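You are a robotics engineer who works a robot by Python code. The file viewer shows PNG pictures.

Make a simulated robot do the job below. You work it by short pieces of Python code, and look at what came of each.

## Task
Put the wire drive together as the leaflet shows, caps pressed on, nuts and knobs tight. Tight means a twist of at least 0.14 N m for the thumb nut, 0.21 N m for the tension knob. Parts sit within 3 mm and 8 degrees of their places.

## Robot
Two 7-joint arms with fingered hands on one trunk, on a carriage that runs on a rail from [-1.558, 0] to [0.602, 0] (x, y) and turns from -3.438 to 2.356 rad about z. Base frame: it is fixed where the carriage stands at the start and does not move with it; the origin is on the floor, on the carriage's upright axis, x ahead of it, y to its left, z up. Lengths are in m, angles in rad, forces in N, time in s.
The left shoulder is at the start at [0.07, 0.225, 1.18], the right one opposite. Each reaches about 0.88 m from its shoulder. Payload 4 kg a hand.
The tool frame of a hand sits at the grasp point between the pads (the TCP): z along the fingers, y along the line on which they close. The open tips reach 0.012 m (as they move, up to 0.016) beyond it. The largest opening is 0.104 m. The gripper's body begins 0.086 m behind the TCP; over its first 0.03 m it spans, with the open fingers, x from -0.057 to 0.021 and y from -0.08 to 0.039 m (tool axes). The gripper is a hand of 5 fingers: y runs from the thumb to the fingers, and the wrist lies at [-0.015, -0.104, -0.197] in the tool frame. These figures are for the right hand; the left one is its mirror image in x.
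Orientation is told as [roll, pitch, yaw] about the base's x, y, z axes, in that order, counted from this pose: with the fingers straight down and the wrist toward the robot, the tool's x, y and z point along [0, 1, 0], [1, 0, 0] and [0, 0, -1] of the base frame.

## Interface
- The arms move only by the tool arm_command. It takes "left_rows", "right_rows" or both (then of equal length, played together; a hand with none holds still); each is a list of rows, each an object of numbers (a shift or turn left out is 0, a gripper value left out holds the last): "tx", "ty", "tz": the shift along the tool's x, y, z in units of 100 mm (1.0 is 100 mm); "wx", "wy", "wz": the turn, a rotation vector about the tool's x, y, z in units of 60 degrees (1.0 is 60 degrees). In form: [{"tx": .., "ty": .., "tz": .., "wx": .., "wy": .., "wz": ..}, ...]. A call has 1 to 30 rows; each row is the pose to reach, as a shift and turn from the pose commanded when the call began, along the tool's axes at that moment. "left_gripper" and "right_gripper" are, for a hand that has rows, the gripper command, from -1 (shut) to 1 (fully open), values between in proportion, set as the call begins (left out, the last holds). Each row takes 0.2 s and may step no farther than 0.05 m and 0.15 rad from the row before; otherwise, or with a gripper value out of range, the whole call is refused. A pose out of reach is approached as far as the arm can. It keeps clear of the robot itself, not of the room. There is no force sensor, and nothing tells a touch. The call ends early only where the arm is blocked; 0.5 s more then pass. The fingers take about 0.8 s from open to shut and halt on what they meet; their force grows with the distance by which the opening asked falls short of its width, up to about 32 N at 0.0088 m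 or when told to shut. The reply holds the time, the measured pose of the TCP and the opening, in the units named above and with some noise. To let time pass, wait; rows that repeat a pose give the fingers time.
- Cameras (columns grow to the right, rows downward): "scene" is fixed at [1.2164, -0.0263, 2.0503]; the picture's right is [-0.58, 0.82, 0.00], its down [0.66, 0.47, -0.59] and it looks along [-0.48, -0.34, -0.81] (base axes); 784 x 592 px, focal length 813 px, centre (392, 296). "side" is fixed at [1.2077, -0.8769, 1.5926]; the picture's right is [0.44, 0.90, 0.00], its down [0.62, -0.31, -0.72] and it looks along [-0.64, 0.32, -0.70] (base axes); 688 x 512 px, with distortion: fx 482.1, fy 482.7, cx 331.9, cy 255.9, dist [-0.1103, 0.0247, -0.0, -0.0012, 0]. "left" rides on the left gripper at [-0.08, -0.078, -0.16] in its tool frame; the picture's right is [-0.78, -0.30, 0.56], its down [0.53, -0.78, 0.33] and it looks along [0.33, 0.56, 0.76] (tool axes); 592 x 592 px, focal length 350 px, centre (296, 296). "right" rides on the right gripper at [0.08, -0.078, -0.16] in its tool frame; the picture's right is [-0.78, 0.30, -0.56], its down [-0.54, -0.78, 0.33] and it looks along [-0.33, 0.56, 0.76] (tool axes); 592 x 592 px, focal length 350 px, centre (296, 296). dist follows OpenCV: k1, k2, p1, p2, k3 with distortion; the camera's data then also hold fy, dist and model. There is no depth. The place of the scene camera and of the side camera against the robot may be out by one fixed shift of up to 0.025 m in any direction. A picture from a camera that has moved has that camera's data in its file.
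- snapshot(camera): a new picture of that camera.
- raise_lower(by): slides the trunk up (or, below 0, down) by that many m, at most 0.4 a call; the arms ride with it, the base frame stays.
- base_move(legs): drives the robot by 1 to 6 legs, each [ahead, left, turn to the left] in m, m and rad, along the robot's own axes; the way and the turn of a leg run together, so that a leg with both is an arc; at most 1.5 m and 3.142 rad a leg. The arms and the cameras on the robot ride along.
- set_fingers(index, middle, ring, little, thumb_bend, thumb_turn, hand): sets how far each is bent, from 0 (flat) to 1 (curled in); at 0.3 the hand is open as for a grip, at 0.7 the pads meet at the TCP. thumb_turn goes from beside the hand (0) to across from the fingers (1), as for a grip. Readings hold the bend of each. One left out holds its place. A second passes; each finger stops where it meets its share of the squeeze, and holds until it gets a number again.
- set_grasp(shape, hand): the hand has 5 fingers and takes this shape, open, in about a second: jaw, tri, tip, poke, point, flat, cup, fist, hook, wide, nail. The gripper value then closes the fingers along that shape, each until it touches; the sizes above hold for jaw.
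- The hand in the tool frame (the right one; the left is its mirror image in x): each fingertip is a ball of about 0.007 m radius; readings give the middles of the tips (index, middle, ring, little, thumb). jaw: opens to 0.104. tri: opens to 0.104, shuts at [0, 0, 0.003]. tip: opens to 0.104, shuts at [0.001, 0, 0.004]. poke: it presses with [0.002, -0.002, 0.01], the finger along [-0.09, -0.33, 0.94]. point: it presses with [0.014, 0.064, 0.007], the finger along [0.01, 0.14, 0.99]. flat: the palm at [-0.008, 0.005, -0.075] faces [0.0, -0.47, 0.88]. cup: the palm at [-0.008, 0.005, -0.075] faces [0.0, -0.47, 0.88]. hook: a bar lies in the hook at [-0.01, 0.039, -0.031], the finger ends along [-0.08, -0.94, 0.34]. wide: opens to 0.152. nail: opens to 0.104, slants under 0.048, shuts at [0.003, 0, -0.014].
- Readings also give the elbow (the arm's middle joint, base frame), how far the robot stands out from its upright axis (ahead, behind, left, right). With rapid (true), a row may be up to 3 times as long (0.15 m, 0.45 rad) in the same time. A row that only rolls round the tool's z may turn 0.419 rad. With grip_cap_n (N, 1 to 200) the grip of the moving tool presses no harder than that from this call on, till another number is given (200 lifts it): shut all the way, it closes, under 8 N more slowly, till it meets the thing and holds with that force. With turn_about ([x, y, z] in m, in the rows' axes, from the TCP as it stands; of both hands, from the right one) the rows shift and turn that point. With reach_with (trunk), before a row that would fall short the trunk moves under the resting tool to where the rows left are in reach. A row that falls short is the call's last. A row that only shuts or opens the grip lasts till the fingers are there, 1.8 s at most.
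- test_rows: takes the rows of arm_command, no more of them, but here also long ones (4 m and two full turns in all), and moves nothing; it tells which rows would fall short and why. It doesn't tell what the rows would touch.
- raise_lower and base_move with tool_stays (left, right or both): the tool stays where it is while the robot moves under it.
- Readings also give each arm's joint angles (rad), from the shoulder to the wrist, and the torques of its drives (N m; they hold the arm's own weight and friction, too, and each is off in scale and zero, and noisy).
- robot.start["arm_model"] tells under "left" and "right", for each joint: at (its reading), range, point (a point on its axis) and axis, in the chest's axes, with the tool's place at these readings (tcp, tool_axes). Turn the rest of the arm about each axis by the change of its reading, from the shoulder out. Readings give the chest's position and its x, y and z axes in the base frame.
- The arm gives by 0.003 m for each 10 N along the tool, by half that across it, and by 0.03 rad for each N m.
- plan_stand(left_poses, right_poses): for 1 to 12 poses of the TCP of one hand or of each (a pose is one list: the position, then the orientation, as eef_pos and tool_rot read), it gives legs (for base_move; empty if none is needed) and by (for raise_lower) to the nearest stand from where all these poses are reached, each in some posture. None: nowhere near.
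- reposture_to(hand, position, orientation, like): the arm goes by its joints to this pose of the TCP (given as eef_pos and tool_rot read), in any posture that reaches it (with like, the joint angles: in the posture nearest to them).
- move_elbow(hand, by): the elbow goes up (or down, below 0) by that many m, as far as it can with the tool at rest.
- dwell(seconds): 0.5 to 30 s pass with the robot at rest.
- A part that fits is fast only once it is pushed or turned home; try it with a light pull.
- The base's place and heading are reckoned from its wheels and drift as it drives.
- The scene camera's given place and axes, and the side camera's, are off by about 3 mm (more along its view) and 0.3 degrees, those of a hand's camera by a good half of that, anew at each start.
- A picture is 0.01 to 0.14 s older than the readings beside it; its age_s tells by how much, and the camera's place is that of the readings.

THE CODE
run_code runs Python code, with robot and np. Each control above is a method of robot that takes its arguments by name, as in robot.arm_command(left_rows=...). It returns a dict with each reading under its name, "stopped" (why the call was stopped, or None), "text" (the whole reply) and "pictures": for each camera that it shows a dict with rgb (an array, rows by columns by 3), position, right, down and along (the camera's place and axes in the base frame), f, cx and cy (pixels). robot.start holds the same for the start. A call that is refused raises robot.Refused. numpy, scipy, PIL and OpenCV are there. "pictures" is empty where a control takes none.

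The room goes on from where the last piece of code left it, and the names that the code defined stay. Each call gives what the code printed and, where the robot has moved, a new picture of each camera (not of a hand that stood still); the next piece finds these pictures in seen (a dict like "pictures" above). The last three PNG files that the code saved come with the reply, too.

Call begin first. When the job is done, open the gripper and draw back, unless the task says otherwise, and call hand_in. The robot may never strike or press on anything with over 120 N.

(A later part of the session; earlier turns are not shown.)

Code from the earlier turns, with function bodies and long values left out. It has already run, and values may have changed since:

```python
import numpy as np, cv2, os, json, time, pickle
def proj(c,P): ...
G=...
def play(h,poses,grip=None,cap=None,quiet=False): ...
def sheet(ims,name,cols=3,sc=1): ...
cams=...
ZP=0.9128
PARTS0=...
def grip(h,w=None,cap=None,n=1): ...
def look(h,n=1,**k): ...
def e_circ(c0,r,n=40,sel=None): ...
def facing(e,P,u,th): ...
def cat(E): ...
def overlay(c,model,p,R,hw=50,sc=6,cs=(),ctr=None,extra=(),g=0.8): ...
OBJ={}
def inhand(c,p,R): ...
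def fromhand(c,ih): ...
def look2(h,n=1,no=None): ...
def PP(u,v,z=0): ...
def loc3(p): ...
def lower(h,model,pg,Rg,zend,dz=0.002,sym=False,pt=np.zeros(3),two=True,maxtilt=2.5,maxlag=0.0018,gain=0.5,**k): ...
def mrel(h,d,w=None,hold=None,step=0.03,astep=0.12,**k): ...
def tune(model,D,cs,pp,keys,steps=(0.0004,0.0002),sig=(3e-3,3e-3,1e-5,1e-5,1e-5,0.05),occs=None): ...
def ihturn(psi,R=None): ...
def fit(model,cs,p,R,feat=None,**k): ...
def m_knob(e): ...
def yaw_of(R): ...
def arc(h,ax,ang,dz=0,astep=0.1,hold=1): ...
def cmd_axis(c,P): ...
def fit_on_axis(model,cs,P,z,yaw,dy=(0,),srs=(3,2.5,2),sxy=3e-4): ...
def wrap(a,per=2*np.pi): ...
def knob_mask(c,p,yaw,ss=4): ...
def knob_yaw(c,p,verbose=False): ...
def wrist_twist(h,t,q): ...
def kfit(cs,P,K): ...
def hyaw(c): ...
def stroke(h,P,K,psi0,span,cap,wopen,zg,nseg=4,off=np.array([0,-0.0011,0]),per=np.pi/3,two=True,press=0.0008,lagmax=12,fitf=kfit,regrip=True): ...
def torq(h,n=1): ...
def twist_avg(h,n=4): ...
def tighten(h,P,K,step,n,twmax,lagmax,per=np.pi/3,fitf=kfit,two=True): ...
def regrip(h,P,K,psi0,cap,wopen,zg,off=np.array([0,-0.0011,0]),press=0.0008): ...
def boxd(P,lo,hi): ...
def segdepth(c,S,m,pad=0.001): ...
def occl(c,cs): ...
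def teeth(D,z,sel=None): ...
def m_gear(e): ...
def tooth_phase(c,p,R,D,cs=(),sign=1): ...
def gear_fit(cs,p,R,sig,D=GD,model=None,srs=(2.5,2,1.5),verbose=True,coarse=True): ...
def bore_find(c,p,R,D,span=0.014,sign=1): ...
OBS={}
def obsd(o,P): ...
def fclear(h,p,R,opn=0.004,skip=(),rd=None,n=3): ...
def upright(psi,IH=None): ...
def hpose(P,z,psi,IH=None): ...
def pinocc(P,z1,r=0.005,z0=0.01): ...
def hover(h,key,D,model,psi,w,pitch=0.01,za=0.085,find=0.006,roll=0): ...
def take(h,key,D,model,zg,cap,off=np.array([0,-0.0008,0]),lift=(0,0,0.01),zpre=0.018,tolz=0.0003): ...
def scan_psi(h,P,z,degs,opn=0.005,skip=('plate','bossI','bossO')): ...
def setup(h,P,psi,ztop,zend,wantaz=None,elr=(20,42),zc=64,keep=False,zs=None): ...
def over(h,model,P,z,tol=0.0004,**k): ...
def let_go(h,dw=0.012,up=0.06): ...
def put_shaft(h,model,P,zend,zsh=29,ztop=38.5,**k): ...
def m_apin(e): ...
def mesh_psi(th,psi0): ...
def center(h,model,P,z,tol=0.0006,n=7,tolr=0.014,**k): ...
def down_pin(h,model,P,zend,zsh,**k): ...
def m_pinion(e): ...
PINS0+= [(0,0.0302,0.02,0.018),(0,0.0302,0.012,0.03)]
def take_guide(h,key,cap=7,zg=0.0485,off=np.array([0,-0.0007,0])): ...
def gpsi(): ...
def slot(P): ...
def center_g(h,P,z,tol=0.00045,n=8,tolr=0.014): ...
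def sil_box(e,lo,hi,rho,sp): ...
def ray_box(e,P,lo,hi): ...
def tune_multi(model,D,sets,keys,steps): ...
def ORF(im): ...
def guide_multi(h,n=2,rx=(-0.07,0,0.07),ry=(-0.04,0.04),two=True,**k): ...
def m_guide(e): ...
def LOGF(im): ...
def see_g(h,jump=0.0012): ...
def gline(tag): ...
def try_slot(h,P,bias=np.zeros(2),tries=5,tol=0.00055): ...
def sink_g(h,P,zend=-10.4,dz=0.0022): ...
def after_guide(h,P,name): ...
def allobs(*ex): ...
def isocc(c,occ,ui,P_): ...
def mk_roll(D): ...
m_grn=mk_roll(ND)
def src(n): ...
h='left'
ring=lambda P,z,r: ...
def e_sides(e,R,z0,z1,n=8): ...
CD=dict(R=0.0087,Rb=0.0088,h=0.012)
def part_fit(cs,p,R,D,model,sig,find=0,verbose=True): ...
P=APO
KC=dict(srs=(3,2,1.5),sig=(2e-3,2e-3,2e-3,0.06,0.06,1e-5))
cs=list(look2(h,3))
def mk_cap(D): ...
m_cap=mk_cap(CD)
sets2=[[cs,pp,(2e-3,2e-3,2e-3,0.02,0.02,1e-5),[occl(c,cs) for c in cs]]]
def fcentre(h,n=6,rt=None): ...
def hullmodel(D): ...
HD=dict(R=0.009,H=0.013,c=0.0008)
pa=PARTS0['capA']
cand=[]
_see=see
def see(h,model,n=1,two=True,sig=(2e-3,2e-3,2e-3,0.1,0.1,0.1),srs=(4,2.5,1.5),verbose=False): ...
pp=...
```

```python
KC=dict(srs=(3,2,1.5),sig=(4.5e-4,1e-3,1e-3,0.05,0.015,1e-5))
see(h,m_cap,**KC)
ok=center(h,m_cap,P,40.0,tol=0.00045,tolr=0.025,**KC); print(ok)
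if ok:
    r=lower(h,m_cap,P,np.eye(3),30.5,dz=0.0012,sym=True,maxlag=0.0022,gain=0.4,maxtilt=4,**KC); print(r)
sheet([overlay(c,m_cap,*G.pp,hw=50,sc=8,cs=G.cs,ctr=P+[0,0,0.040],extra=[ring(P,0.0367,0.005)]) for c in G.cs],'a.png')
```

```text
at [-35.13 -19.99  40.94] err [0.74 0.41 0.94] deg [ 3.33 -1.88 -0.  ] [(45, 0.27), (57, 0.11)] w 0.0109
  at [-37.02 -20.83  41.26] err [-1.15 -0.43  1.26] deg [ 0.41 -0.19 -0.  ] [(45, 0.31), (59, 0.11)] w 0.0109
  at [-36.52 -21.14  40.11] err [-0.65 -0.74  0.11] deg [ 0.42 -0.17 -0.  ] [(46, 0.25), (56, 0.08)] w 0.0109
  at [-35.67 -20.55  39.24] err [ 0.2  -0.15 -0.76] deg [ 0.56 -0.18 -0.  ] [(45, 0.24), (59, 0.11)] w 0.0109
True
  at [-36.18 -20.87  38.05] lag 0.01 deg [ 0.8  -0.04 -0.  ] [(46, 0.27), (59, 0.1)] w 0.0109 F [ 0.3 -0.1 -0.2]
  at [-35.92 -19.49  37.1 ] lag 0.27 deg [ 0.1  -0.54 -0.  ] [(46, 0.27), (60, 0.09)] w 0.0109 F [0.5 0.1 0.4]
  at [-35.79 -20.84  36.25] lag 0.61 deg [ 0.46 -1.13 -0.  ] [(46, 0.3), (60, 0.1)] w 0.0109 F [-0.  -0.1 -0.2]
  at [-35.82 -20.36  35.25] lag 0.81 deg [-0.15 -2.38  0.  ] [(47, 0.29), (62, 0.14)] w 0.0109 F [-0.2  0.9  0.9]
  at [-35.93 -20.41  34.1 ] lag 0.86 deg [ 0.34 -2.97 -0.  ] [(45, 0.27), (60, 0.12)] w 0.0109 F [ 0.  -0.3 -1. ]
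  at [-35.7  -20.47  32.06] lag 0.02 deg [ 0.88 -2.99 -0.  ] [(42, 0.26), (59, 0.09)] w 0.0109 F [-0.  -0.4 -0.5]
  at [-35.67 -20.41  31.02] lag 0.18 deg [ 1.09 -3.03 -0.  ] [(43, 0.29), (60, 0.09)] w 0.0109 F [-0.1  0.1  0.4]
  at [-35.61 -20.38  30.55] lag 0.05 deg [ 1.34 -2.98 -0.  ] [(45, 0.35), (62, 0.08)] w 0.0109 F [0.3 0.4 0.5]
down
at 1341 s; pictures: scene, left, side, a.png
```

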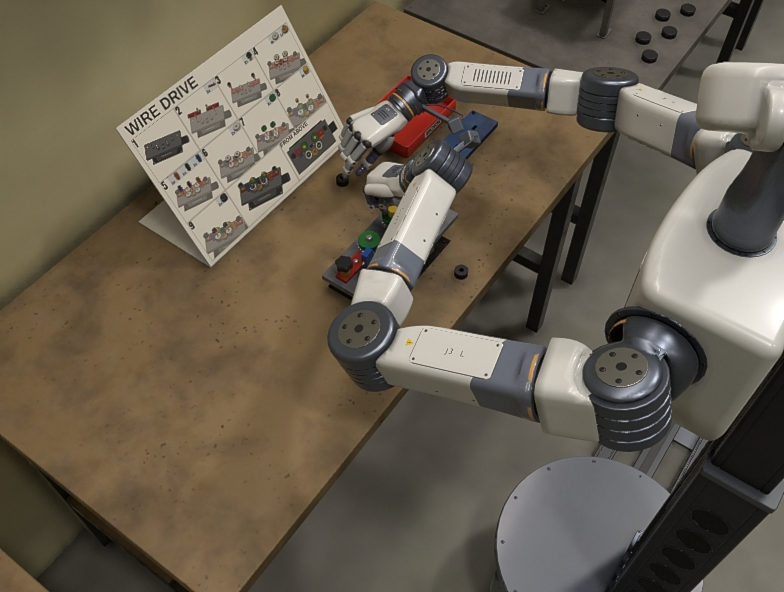

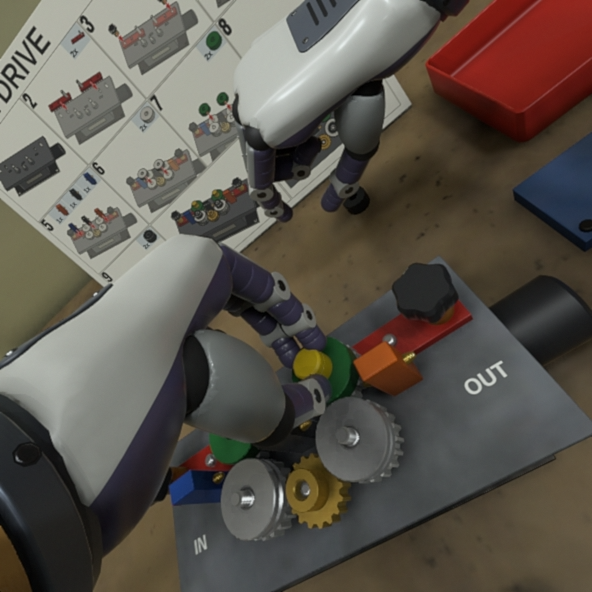

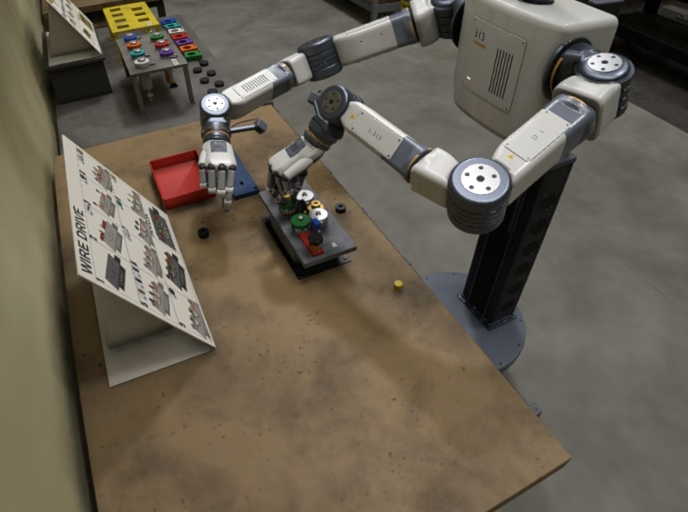

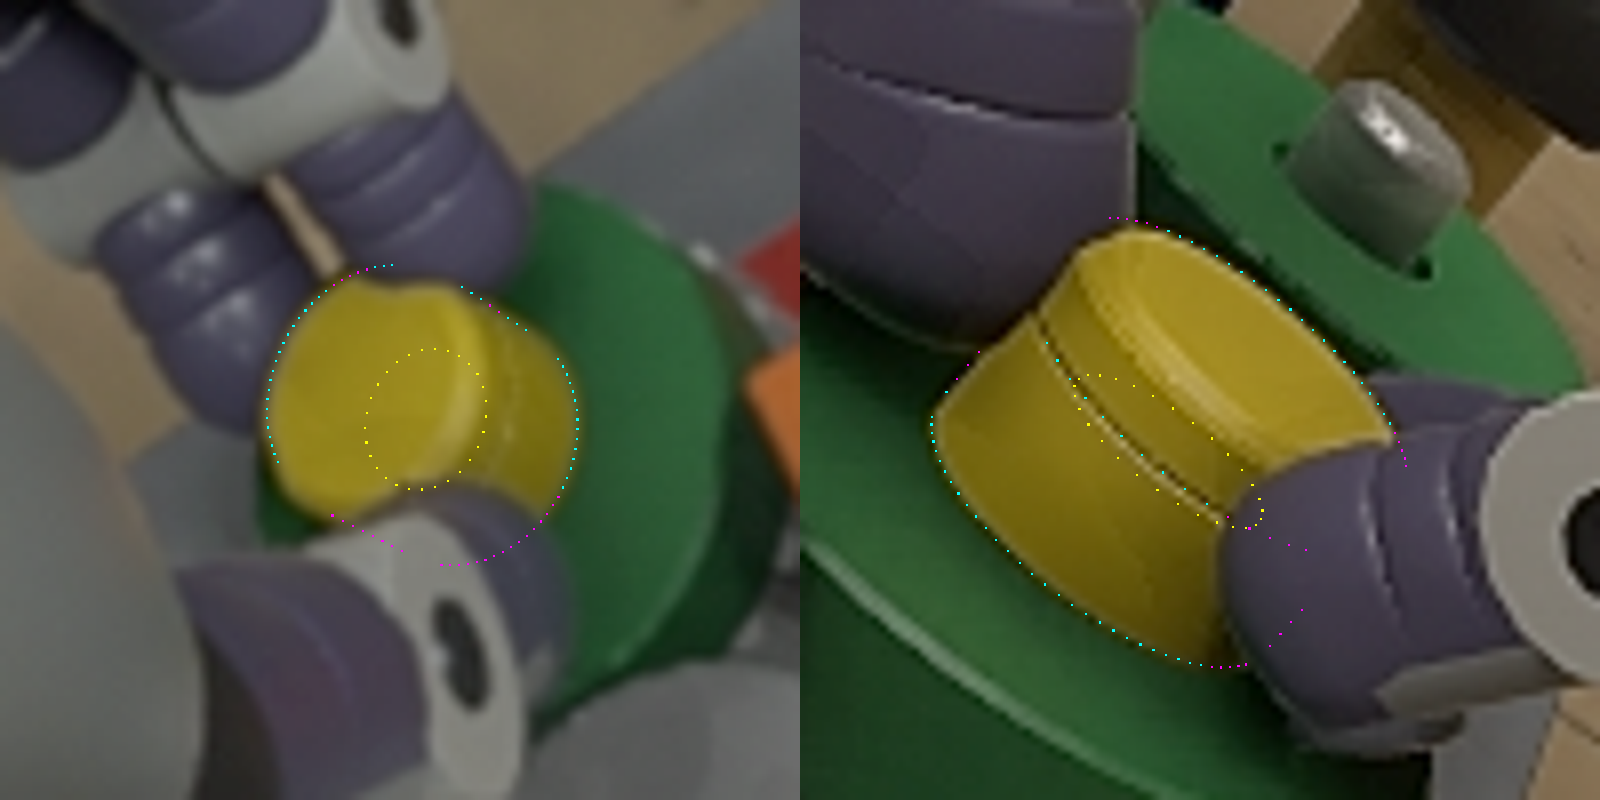

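```python
r=lower(h,m_cap,P,np.eye(3),28.0,dz=0.0008,sym=True,maxlag=0.0016,gain=0.3,maxtilt=4,**KC); print(r)
mrel(h,[0,0,0.001]); grip(h,0.022); mrel(h,[0,0,0.03],step=0.008)
G.IH0=None
cs=list(look2(h,3)); pp=fit(m_cap,cs,P+[0,0,0.0298],np.eye(3),sig=(4e-4,4e-4,2e-3,0.03,0.03,1e-5),srs=(4,2,1.5)); print('cap',loc3(pp[0])); G.cs=cs; G.pp=pp
pg=fit(m_grn,cs,P+[0,0,0.0178],np.eye(3),sig=(4e-4,4e-4,2e-3,0.03,0.03,1e-5),srs=(2,1.5)); print('green',loc3(pg[0]))
sheet([overlay(c,m_cap,*G.pp,hw=50,sc=8,cs=G.cs,ctr=P+[0,0,0.035]) for c in G.cs],'a.png')
```

```text
at [-35.73 -20.37  30.27] lag 0.52 deg [ 0.95 -3.21 -0.  ] [(44, 0.29), (60, 0.12)] w 0.0109 F [ 0.1 -0.3 -0.7]
  at [-35.77 -20.32  30.25] lag 1.30 deg [ 0.66 -3.35 -0.  ] [(46, 0.29), (61, 0.08)] w 0.0109 F [ 0.6  0.6 -0.1]
  at [-35.75 -20.35  30.11] lag 1.96 deg [ 0.12 -3.59 -0.  ] [(47, 0.31), (61, 0.14)] w 0.0109 F [ 0.2 -0.  -1.3]
lag
fit p [ 0.4162 -0.5909  0.943 ] rv deg [-0.03 -3.5   0.  ] n/med [(59, 0.24), (90, 0.16)]
cap [-35.82 -20.41  30.17]
fit p [ 0.4161 -0.5908  0.9308] rv deg [ 0.17 -0.74 -0.  ] n/med [(89, 0.25), (86, 0.27)]
green [-35.87 -20.31  18.03]
at 1346 s; pictures: scene, left, side, a.png
```

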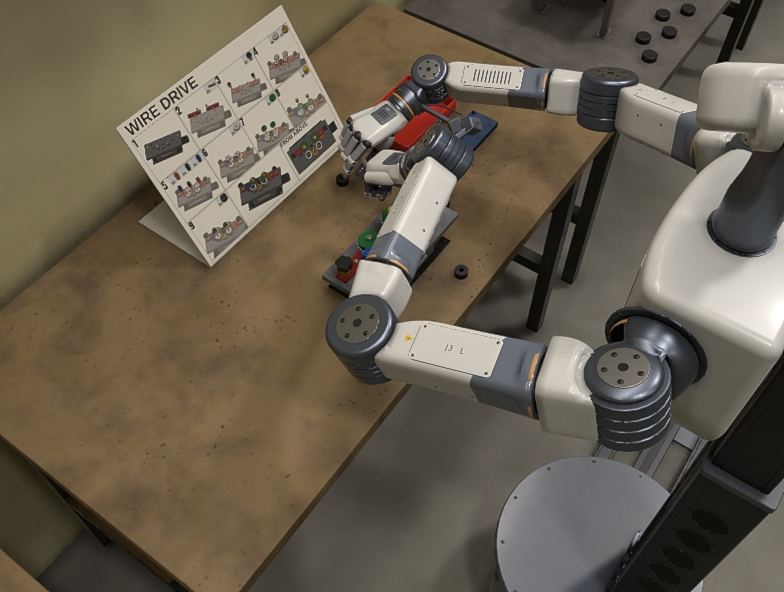

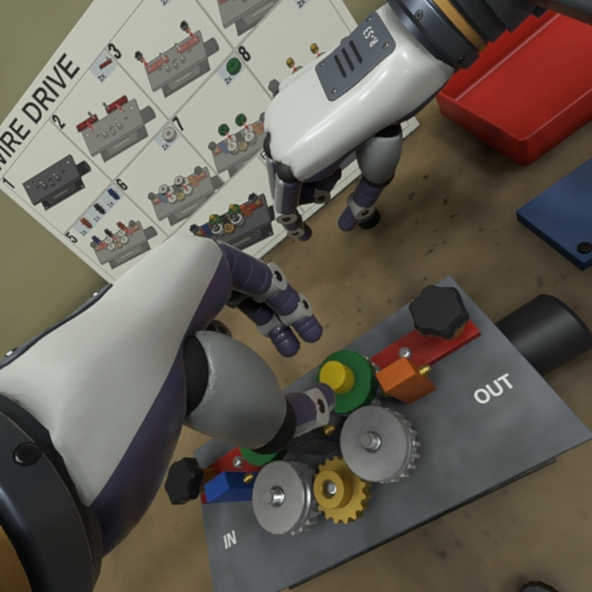

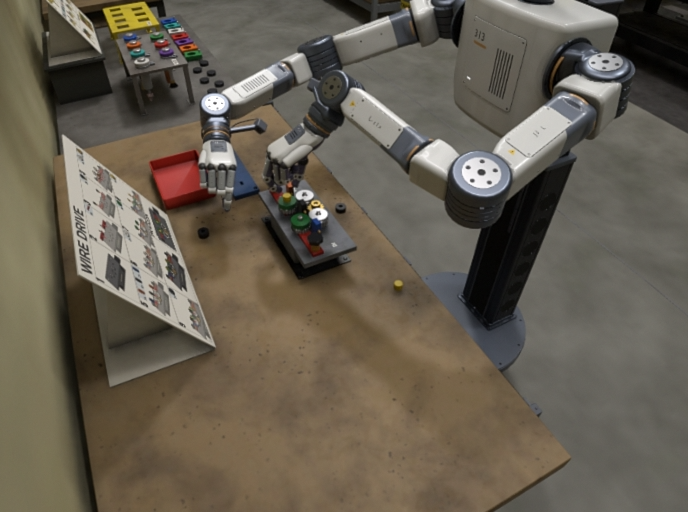

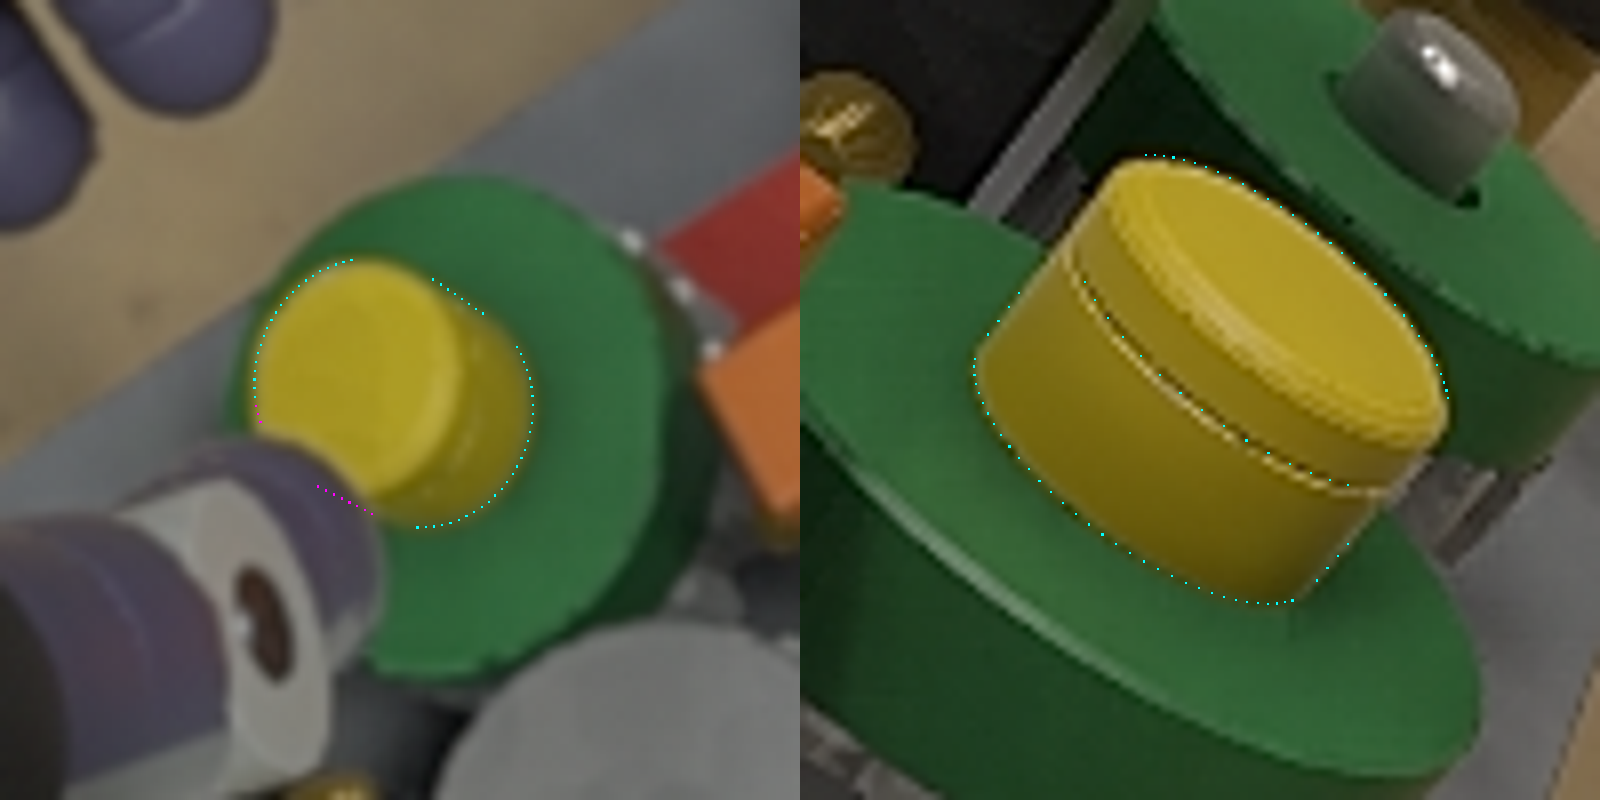

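```python
sets3=[[cs,(P+[0,0,0.0301],np.eye(3)),(1.5e-4,1.5e-4,1e-3,1e-5,1e-5,1e-5),[occl(c,cs) for c in cs]]]
class _P: pass
def tune_fixed(model,D,cs,p,keys,steps,sig):
    occs=[occl(c,cs) for c in cs]
    def cost():
        q=fit(model,cs,p,np.eye(3),sig=sig,srs=(2,),verbose=False,occs=occs)
        r=np.concatenate([((proj(c,q[0]+P_@q[1].T)-U)*n).sum(1) for c,P_,U,n,w in G.fitO]); return np.mean(np.minimum(np.abs(r),1.0)),q
    best,q=cost()
    for st in steps:
        for k in keys:
            for sg in(1,-1):
                imp=False
                for it in range(4):
                    D[k]+=sg*st; c,qq=cost()
                    if c<best-1e-4: best=c; q=qq; imp=True
                    else: D[k]-=sg*st; break
                if imp: break
    print({k:round(v*1000,2) for k,v in D.items()},round(best,3),loc3(q[0]))
tune_fixed(m_cap,CD,cs,P+[0,0,0.0301],['R','h','Rb','zs','zb'],(0.0003,0.0002,0.0001),(1e-4,1e-4,2e-4,1e-5,1e-5,1e-5))
pp=fit(m_cap,cs,P+[0,0,0.0298],np.eye(3),sig=(1e-3,1e-3,2e-3,0.03,0.03,1e-5),srs=(4,2,1.5)); print('cap',loc3(pp[0]))
OBS['capO']=('c',-35.85,-20.4,9,30,43.2); PINS0.append((-0.036,-0.0204,0.011,0.045))
G.occS=[];G.occO=[]
CD0=dict(R=0.009,Rb=0.009,h=0.0125); 
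mrel(h,[0,0,0.03],step=0.015)
hover(h,'capA',CD,m_cap,0.1,0.030,za=0.07)
sheet([overlay(G.cs[0],m_cap,*OBJ['capA'],hw=40,sc=8)],'a.png')
```

```text
{'R': 8.5, 'Rb': 9.0, 'h': 13.9, 'zb': 0.3, 'zs': 9.1} 0.193 [-35.93 -20.42  29.8 ]
fit p [ 0.416  -0.5909  0.9426] rv deg [0.02 0.06 0.  ] n/med [(59, 0.09), (91, 0.17)]
cap [-35.98 -20.45  29.79]
fit p [ 0.6702 -0.4596  0.8507] rv deg [-0. -0. -0.] n/med [(69, 0.36)]
moved by [ 0.4  0.  -0. ] n 28
at 1352 s; pictures: scene, left, side, a.png
```

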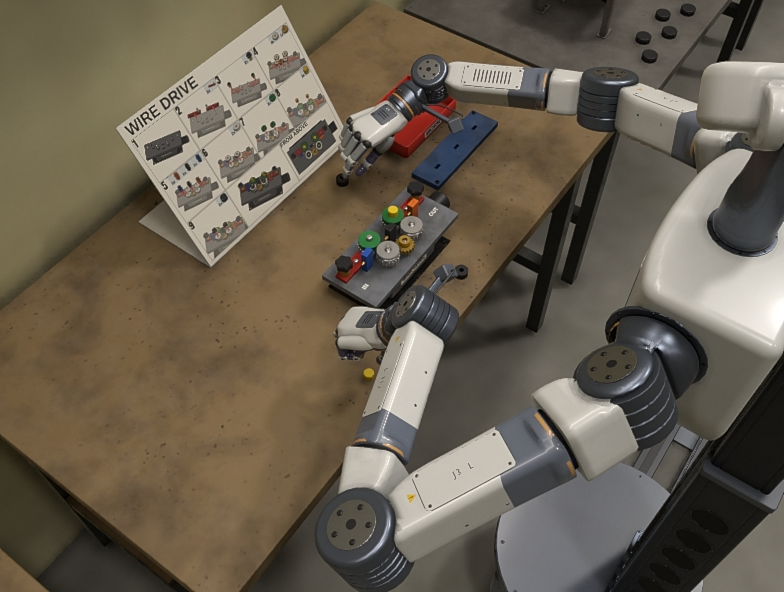

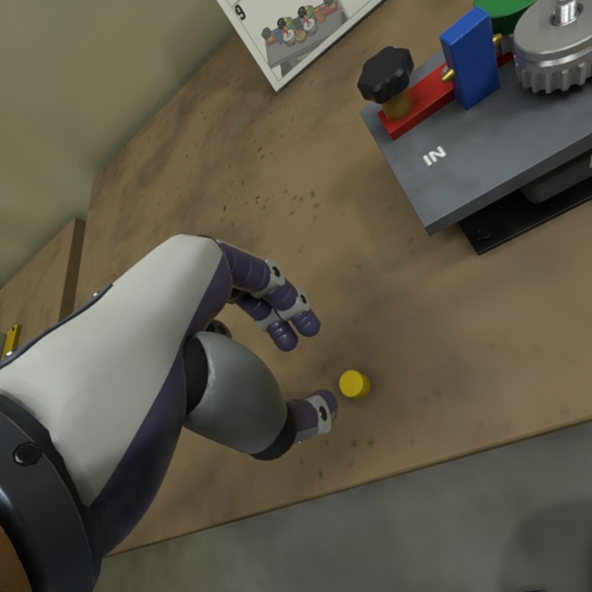

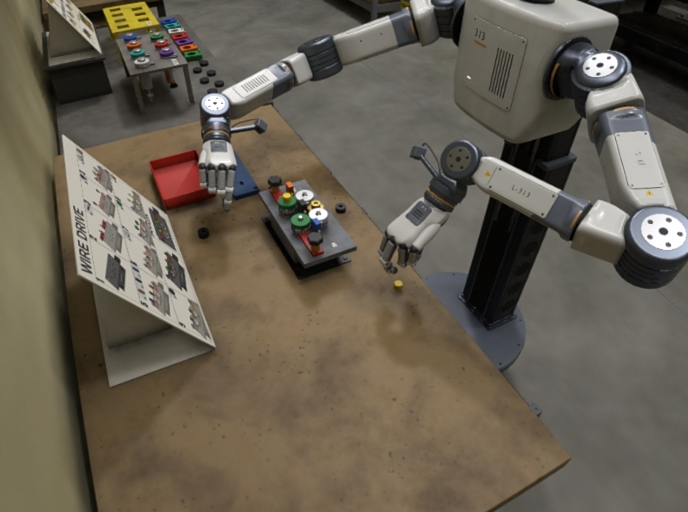

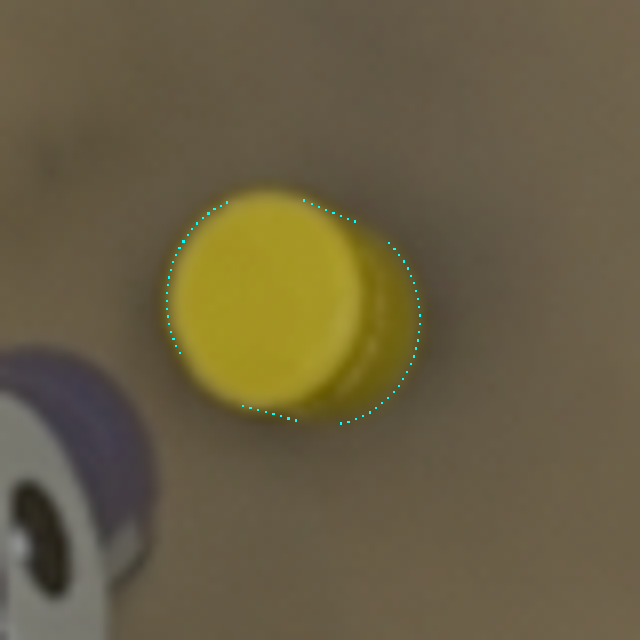

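```python
take(h,'capA',CD,m_cap,0.0135,6,off=np.array([0,-0.0003,0]))
print(fcentre(h,1)[:2],G.cs[0]['n'])
```

```text
servo left it 0 err mm [ 0.12 -0.65 -0.31] mrad [ 4.2 -0.8  0.2]
fit p [ 0.6706 -0.46    0.8507] rv deg [-0. -0. -0.] n/med [(63, 0.66)]
servo left it 0 err mm [ 0.32 -0.18 -0.14] mrad [ 4.1 -2.1  1.2]
fit p [ 0.67   -0.4594  0.8507] rv deg [-0. -0. -0.] n/med [(46, 0.26)]
shut 0.0123 in hand [-0.73 -1.09 13.23] [ 9.3  8.7 10.9]
fit p [ 0.6692 -0.4596  0.8596] rv deg [-0.13 -0.18 -0.07] n/med [(45, 0.1)]
lifted 8.9 0.0118 in hand [-0.56 -0.91 13.75]
(array([ 1.476 , -0.6522]), np.float64(14.1477855553381)) 110
at 1358 s; pictures: scene, left, side, a.png
```

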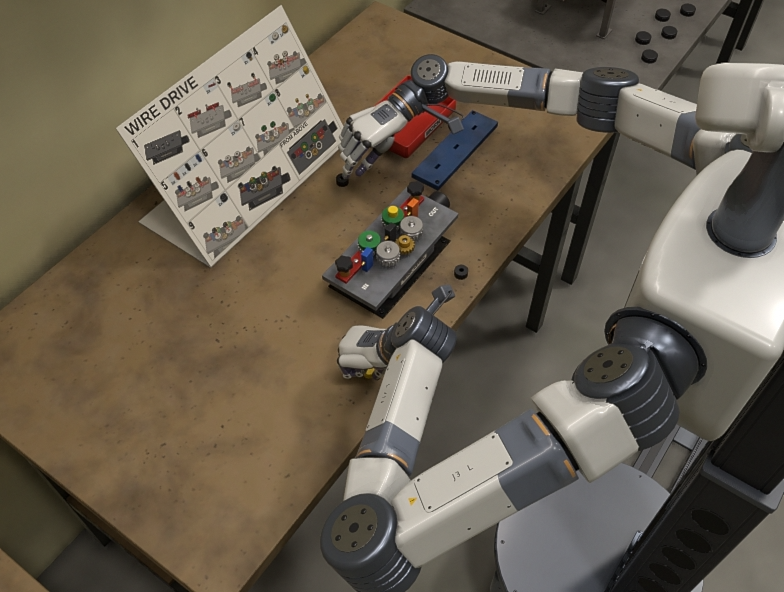

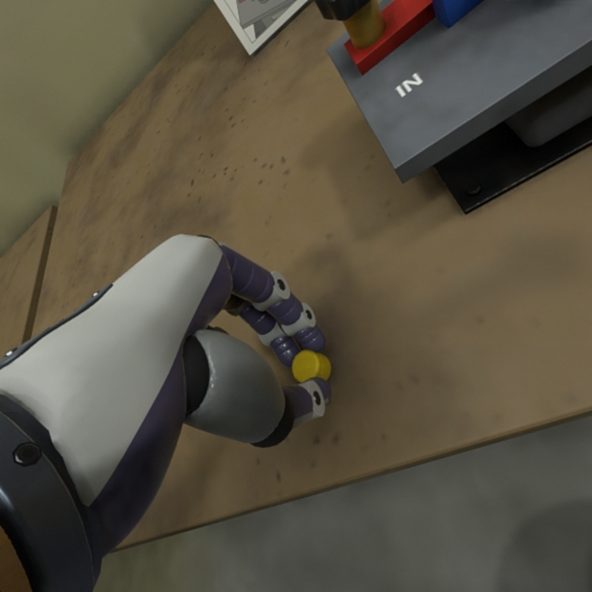

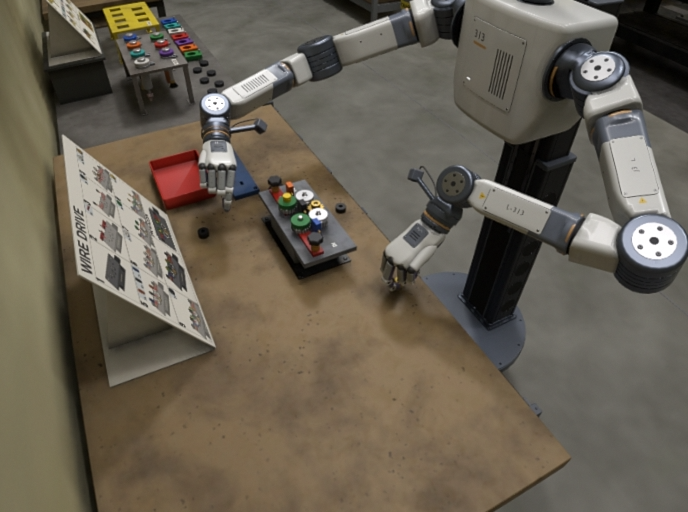

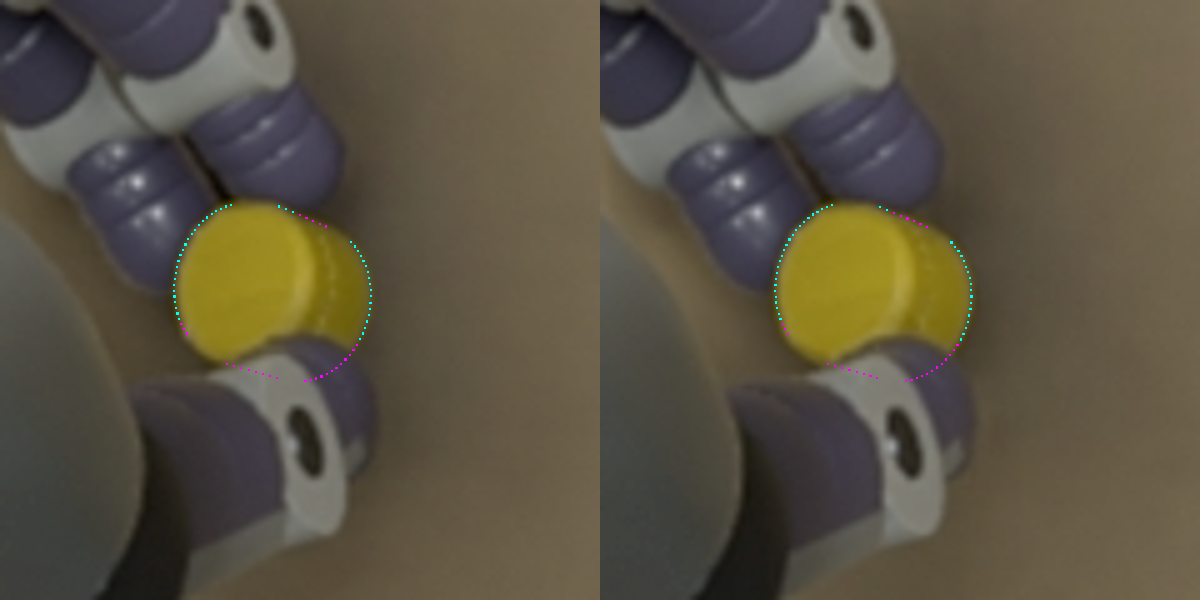

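```python
mrel(h,[0,0.0,0.125],step=0.014)
P=PP(35.75,-20.25); psi=np.radians(-5)
setup(h,P,psi,37.5,30,wantaz=180,elr=(21,33),zc=56)
G.occS=[]; G.occO=allobs('apinI','gAI','armI','rAI')
G.IH0=G.IH[0].copy(); KC=dict(srs=(3,2,1.5),sig=(6e-4,1e-3,1e-3,0.05,0.02,1e-5))
pp=see(h,m_cap,n=2,srs=(6,4,2,1.5),sig=KC['sig'],verbose=True); print(loc3(pp[0]),(G.IH[0]*1000).round(2))
if G.fitq[0][1]<0.5 and np.linalg.norm((pp[0]-P)[:2])<0.005:
    ok=center(h,m_cap,P,40.5,tol=0.00045,tolr=0.025,**KC); print(ok,(G.IH[0]*1000).round(2))
sheet([overlay(c,m_cap,*G.pp,hw=50,sc=8,cs=G.cs,ctr=P+[0,0,0.044],extra=[ring(P,0.0367,0.005),ring(P,0.0295,0.005)]) for c in G.cs],'a.png')
```

```text
obs score 1.35 dist 0.183 el 23 az 177 ang 48 blk 0.00 [113. 161.] [ 0.4429 -0.7095  0.9401] [ 1.17  0.37 -1.25  0.87  2.34 -0.82 -1.53]
fit p [ 0.4875 -0.5915  0.9727] rv deg [ -0.62  -0.1  -10.5 ] n/med [(50, 0.18), (66, 0.11)]
[ 35.46 -20.98  59.94] [-0.6  -0.87 13.48]
  at [ 35.62 -20.77  41.07] err [-0.13 -0.52  0.57] deg [-0.21  0.17 -0.  ] [(49, 0.13), (64, 0.16)] w 0.0128
  at [ 35.58 -20.81  40.88] err [-0.17 -0.56  0.38] deg [-0.79  0.19 -0.  ] [(49, 0.13), (63, 0.13)] w 0.0128
  at [ 35.47 -20.78  39.89] err [-0.28 -0.53 -0.61] deg [-0.58  0.25 -0.  ] [(50, 0.11), (64, 0.18)] w 0.0128
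  at [ 36.38 -20.2   39.75] err [ 0.63  0.05 -0.75] deg [-0.48  0.2  -0.  ] [(49, 0.11), (65, 0.12)] w 0.0128
  at [ 36.45 -20.01  39.63] err [ 0.7   0.24 -0.87] deg [-1.13  0.16 -0.  ] [(49, 0.12), (66, 0.16)] w 0.0126
  at [ 35.79 -20.27  40.66] err [ 0.04 -0.02  0.16] deg [-0.95  0.11 -0.  ] [(49, 0.13), (67, 0.14)] w 0.0126
True [-0.51 -0.99 13.6 ]
at 1369 s; pictures: scene, right, left, side, a.png
```

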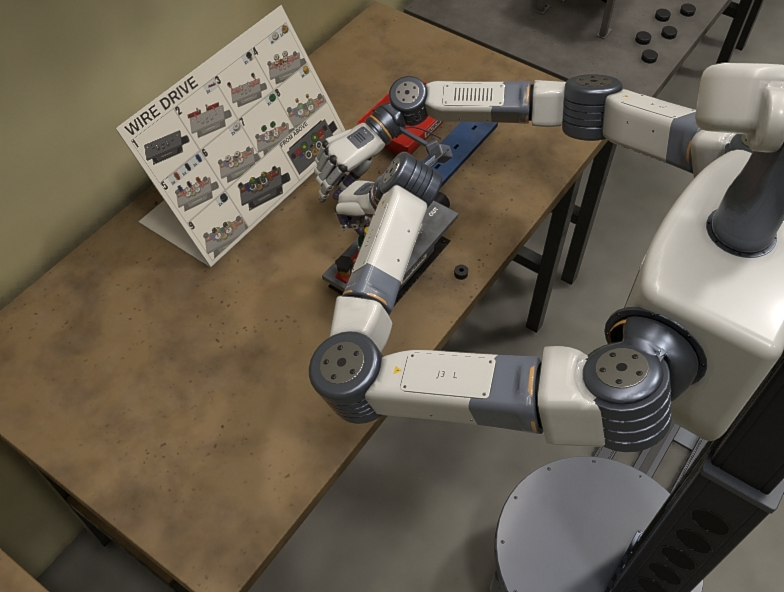

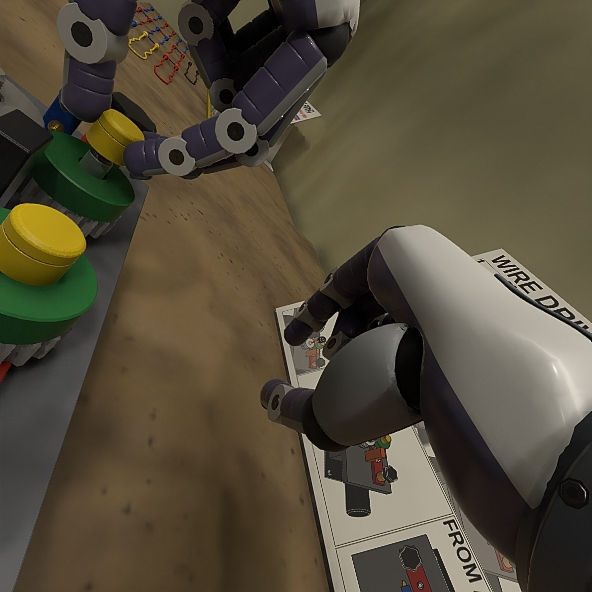

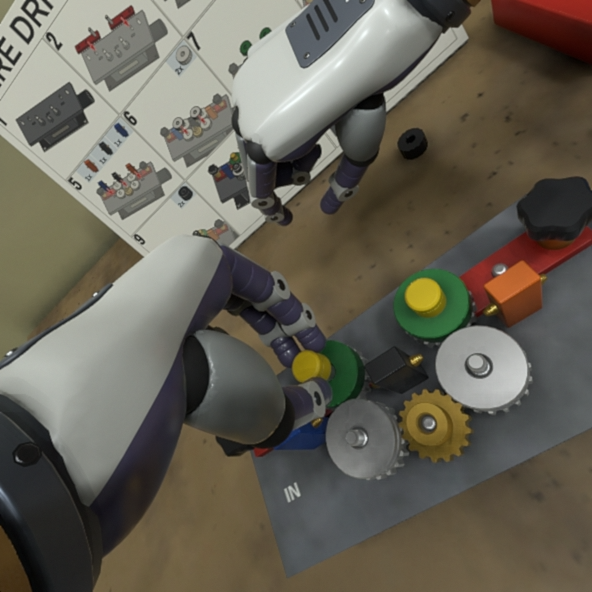

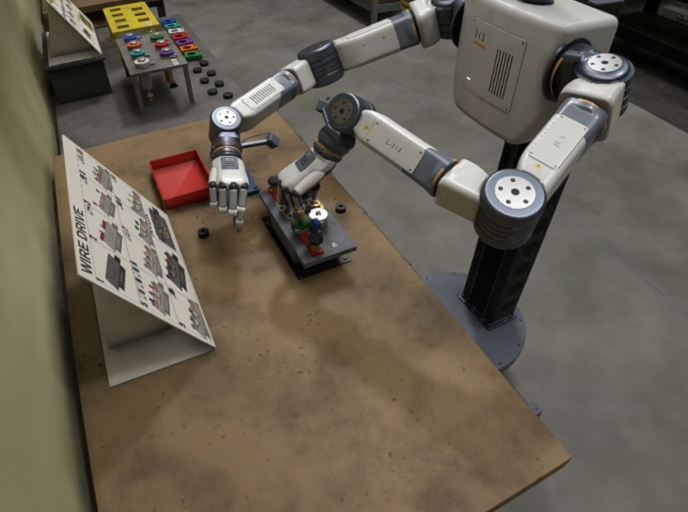

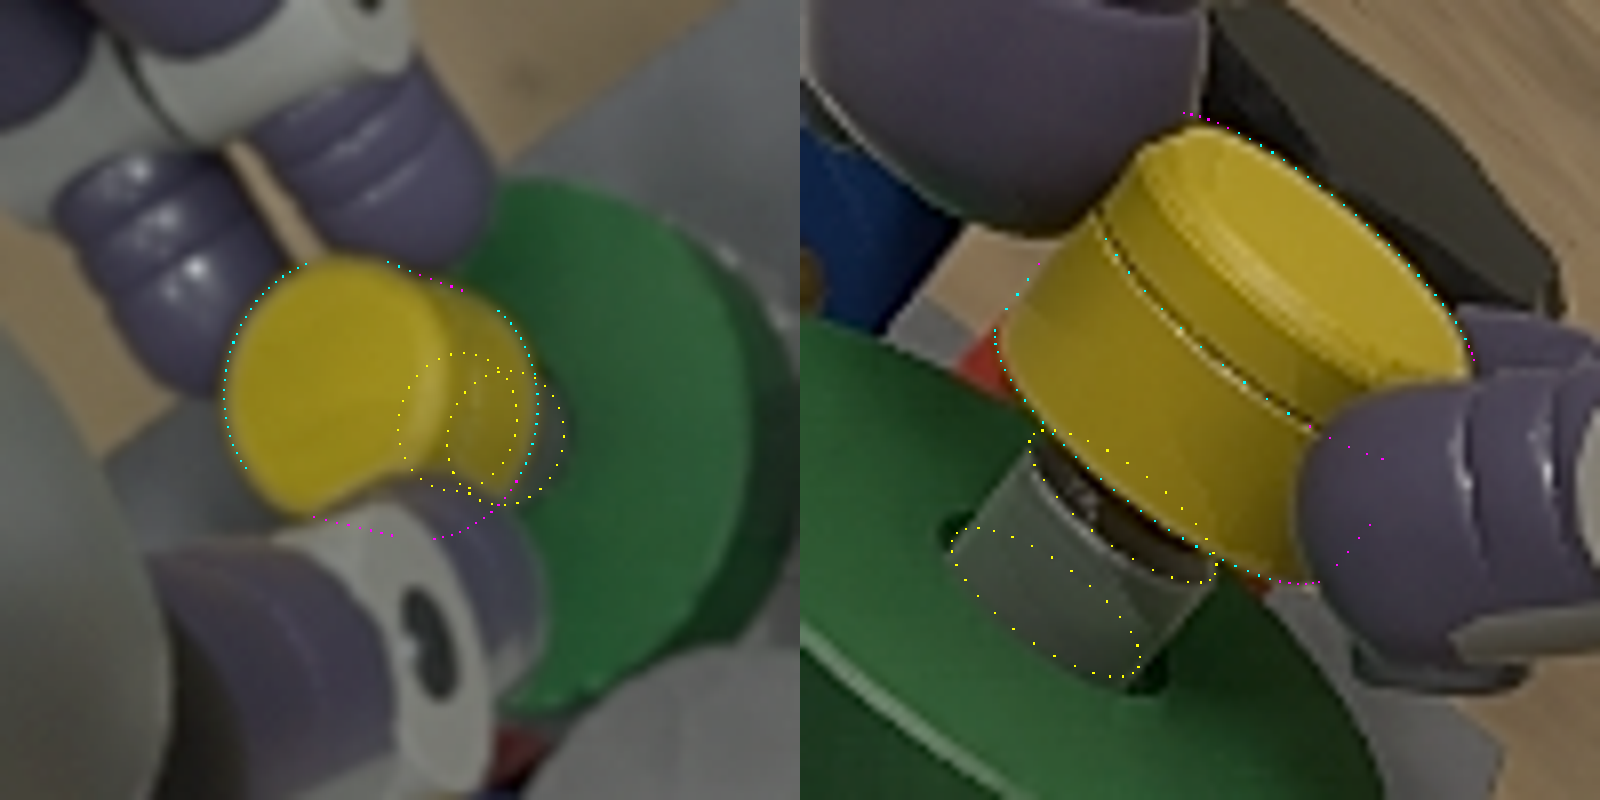

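```python
r=lower(h,m_cap,P,np.eye(3),28.6,dz=0.0012,sym=True,maxlag=0.0018,gain=0.4,maxtilt=4,**KC); print(r)
if G.pp[0][2]<ZP+0.031:
    mrel(h,[0,0,0.001]); grip(h,0.022); mrel(h,[0,0,0.03],step=0.008)
    G.IH0=None
    cs=list(look2(h,3)); pp=fit(m_cap,cs,P+[0,0,0.0298],np.eye(3),sig=(4e-4,4e-4,2e-3,0.03,0.03,1e-5),srs=(4,2,1.5)); print('cap',loc3(pp[0])); G.cs=cs; G.pp=pp
    pg=fit(m_grn,cs,P+[0,0,0.0178],np.eye(3),sig=(4e-4,4e-4,2e-3,0.03,0.03,1e-5),srs=(2,1.5)); print('green',loc3(pg[0]))
sheet([overlay(c,m_cap,*G.pp,hw=50,sc=8,cs=G.cs,ctr=P+[0,0,0.035]) for c in G.cs],'a.png')
```

```text
at [ 35.66 -20.12  40.4 ] lag 0.94 deg [-0.41  0.08 -0.  ] [(49, 0.13), (66, 0.19)] w 0.0126 F [-1.  -1.3 -1.3]
  at [ 35.63 -20.16  38.7 ] lag 0.43 deg [-0.43 -0.04  0.  ] [(49, 0.13), (67, 0.13)] w 0.0126 F [-0.7 -0.8 -1.3]
  at [ 35.58 -20.1   37.52] lag 0.45 deg [-0.38 -0.13  0.  ] [(49, 0.14), (67, 0.16)] w 0.0126 F [-0.7 -0.4 -0.5]
  at [ 35.48 -20.14  35.83] lag -0.03 deg [-0.44  0.   -0.  ] [(49, 0.14), (67, 0.16)] w 0.0126 F [-0.8 -1.4 -1.8]
  at [ 35.39 -20.08  34.91] lag 0.25 deg [-0.47  0.03 -0.  ] [(49, 0.16), (67, 0.17)] w 0.0126 F [-1.3 -1.9 -1.9]
  at [ 35.77 -20.66  33.36] lag -0.10 deg [-0.34  0.84 -0.  ] [(49, 0.15), (66, 0.15)] w 0.0126 F [-0.3  0.6  1. ]
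  at [ 35.77 -20.51  32.67] lag 0.41 deg [-0.93  0.31 -0.  ] [(49, 0.13), (65, 0.2)] w 0.0126 F [-0.6 -0.9 -1. ]
  at [ 35.85 -20.31  30.98] lag -0.08 deg [-1.07  2.09 -0.  ] [(50, 0.15), (65, 0.12)] w 0.0125 F [0.5 1.2 0.7]
  at [ 35.94 -20.29  29.78] lag -0.08 deg [-0.34  1.19 -0.  ] [(50, 0.12), (67, 0.13)] w 0.0111 F [-0.3 -0.3 -1. ]
  at [ 36.01 -20.24  29.54] lag 0.88 deg [ 0.17  0.55 -0.  ] [(50, 0.12), (66, 0.12)] w 0.011 F [-0.7 -1.  -2.1]
down
fit p [ 0.4878 -0.5907  0.9425] rv deg [0.53 0.21 0.  ] n/med [(56, 0.14), (90, 0.18)]
cap [ 35.82 -20.17  29.66]
fit p [ 0.4878 -0.5909  0.9308] rv deg [ 0.13 -0.67 -0.  ] n/med [(96, 0.27), (92, 0.31)]
green [ 35.75 -20.42  18.02]
at 1378 s; pictures: scene, left, side, a.png
```

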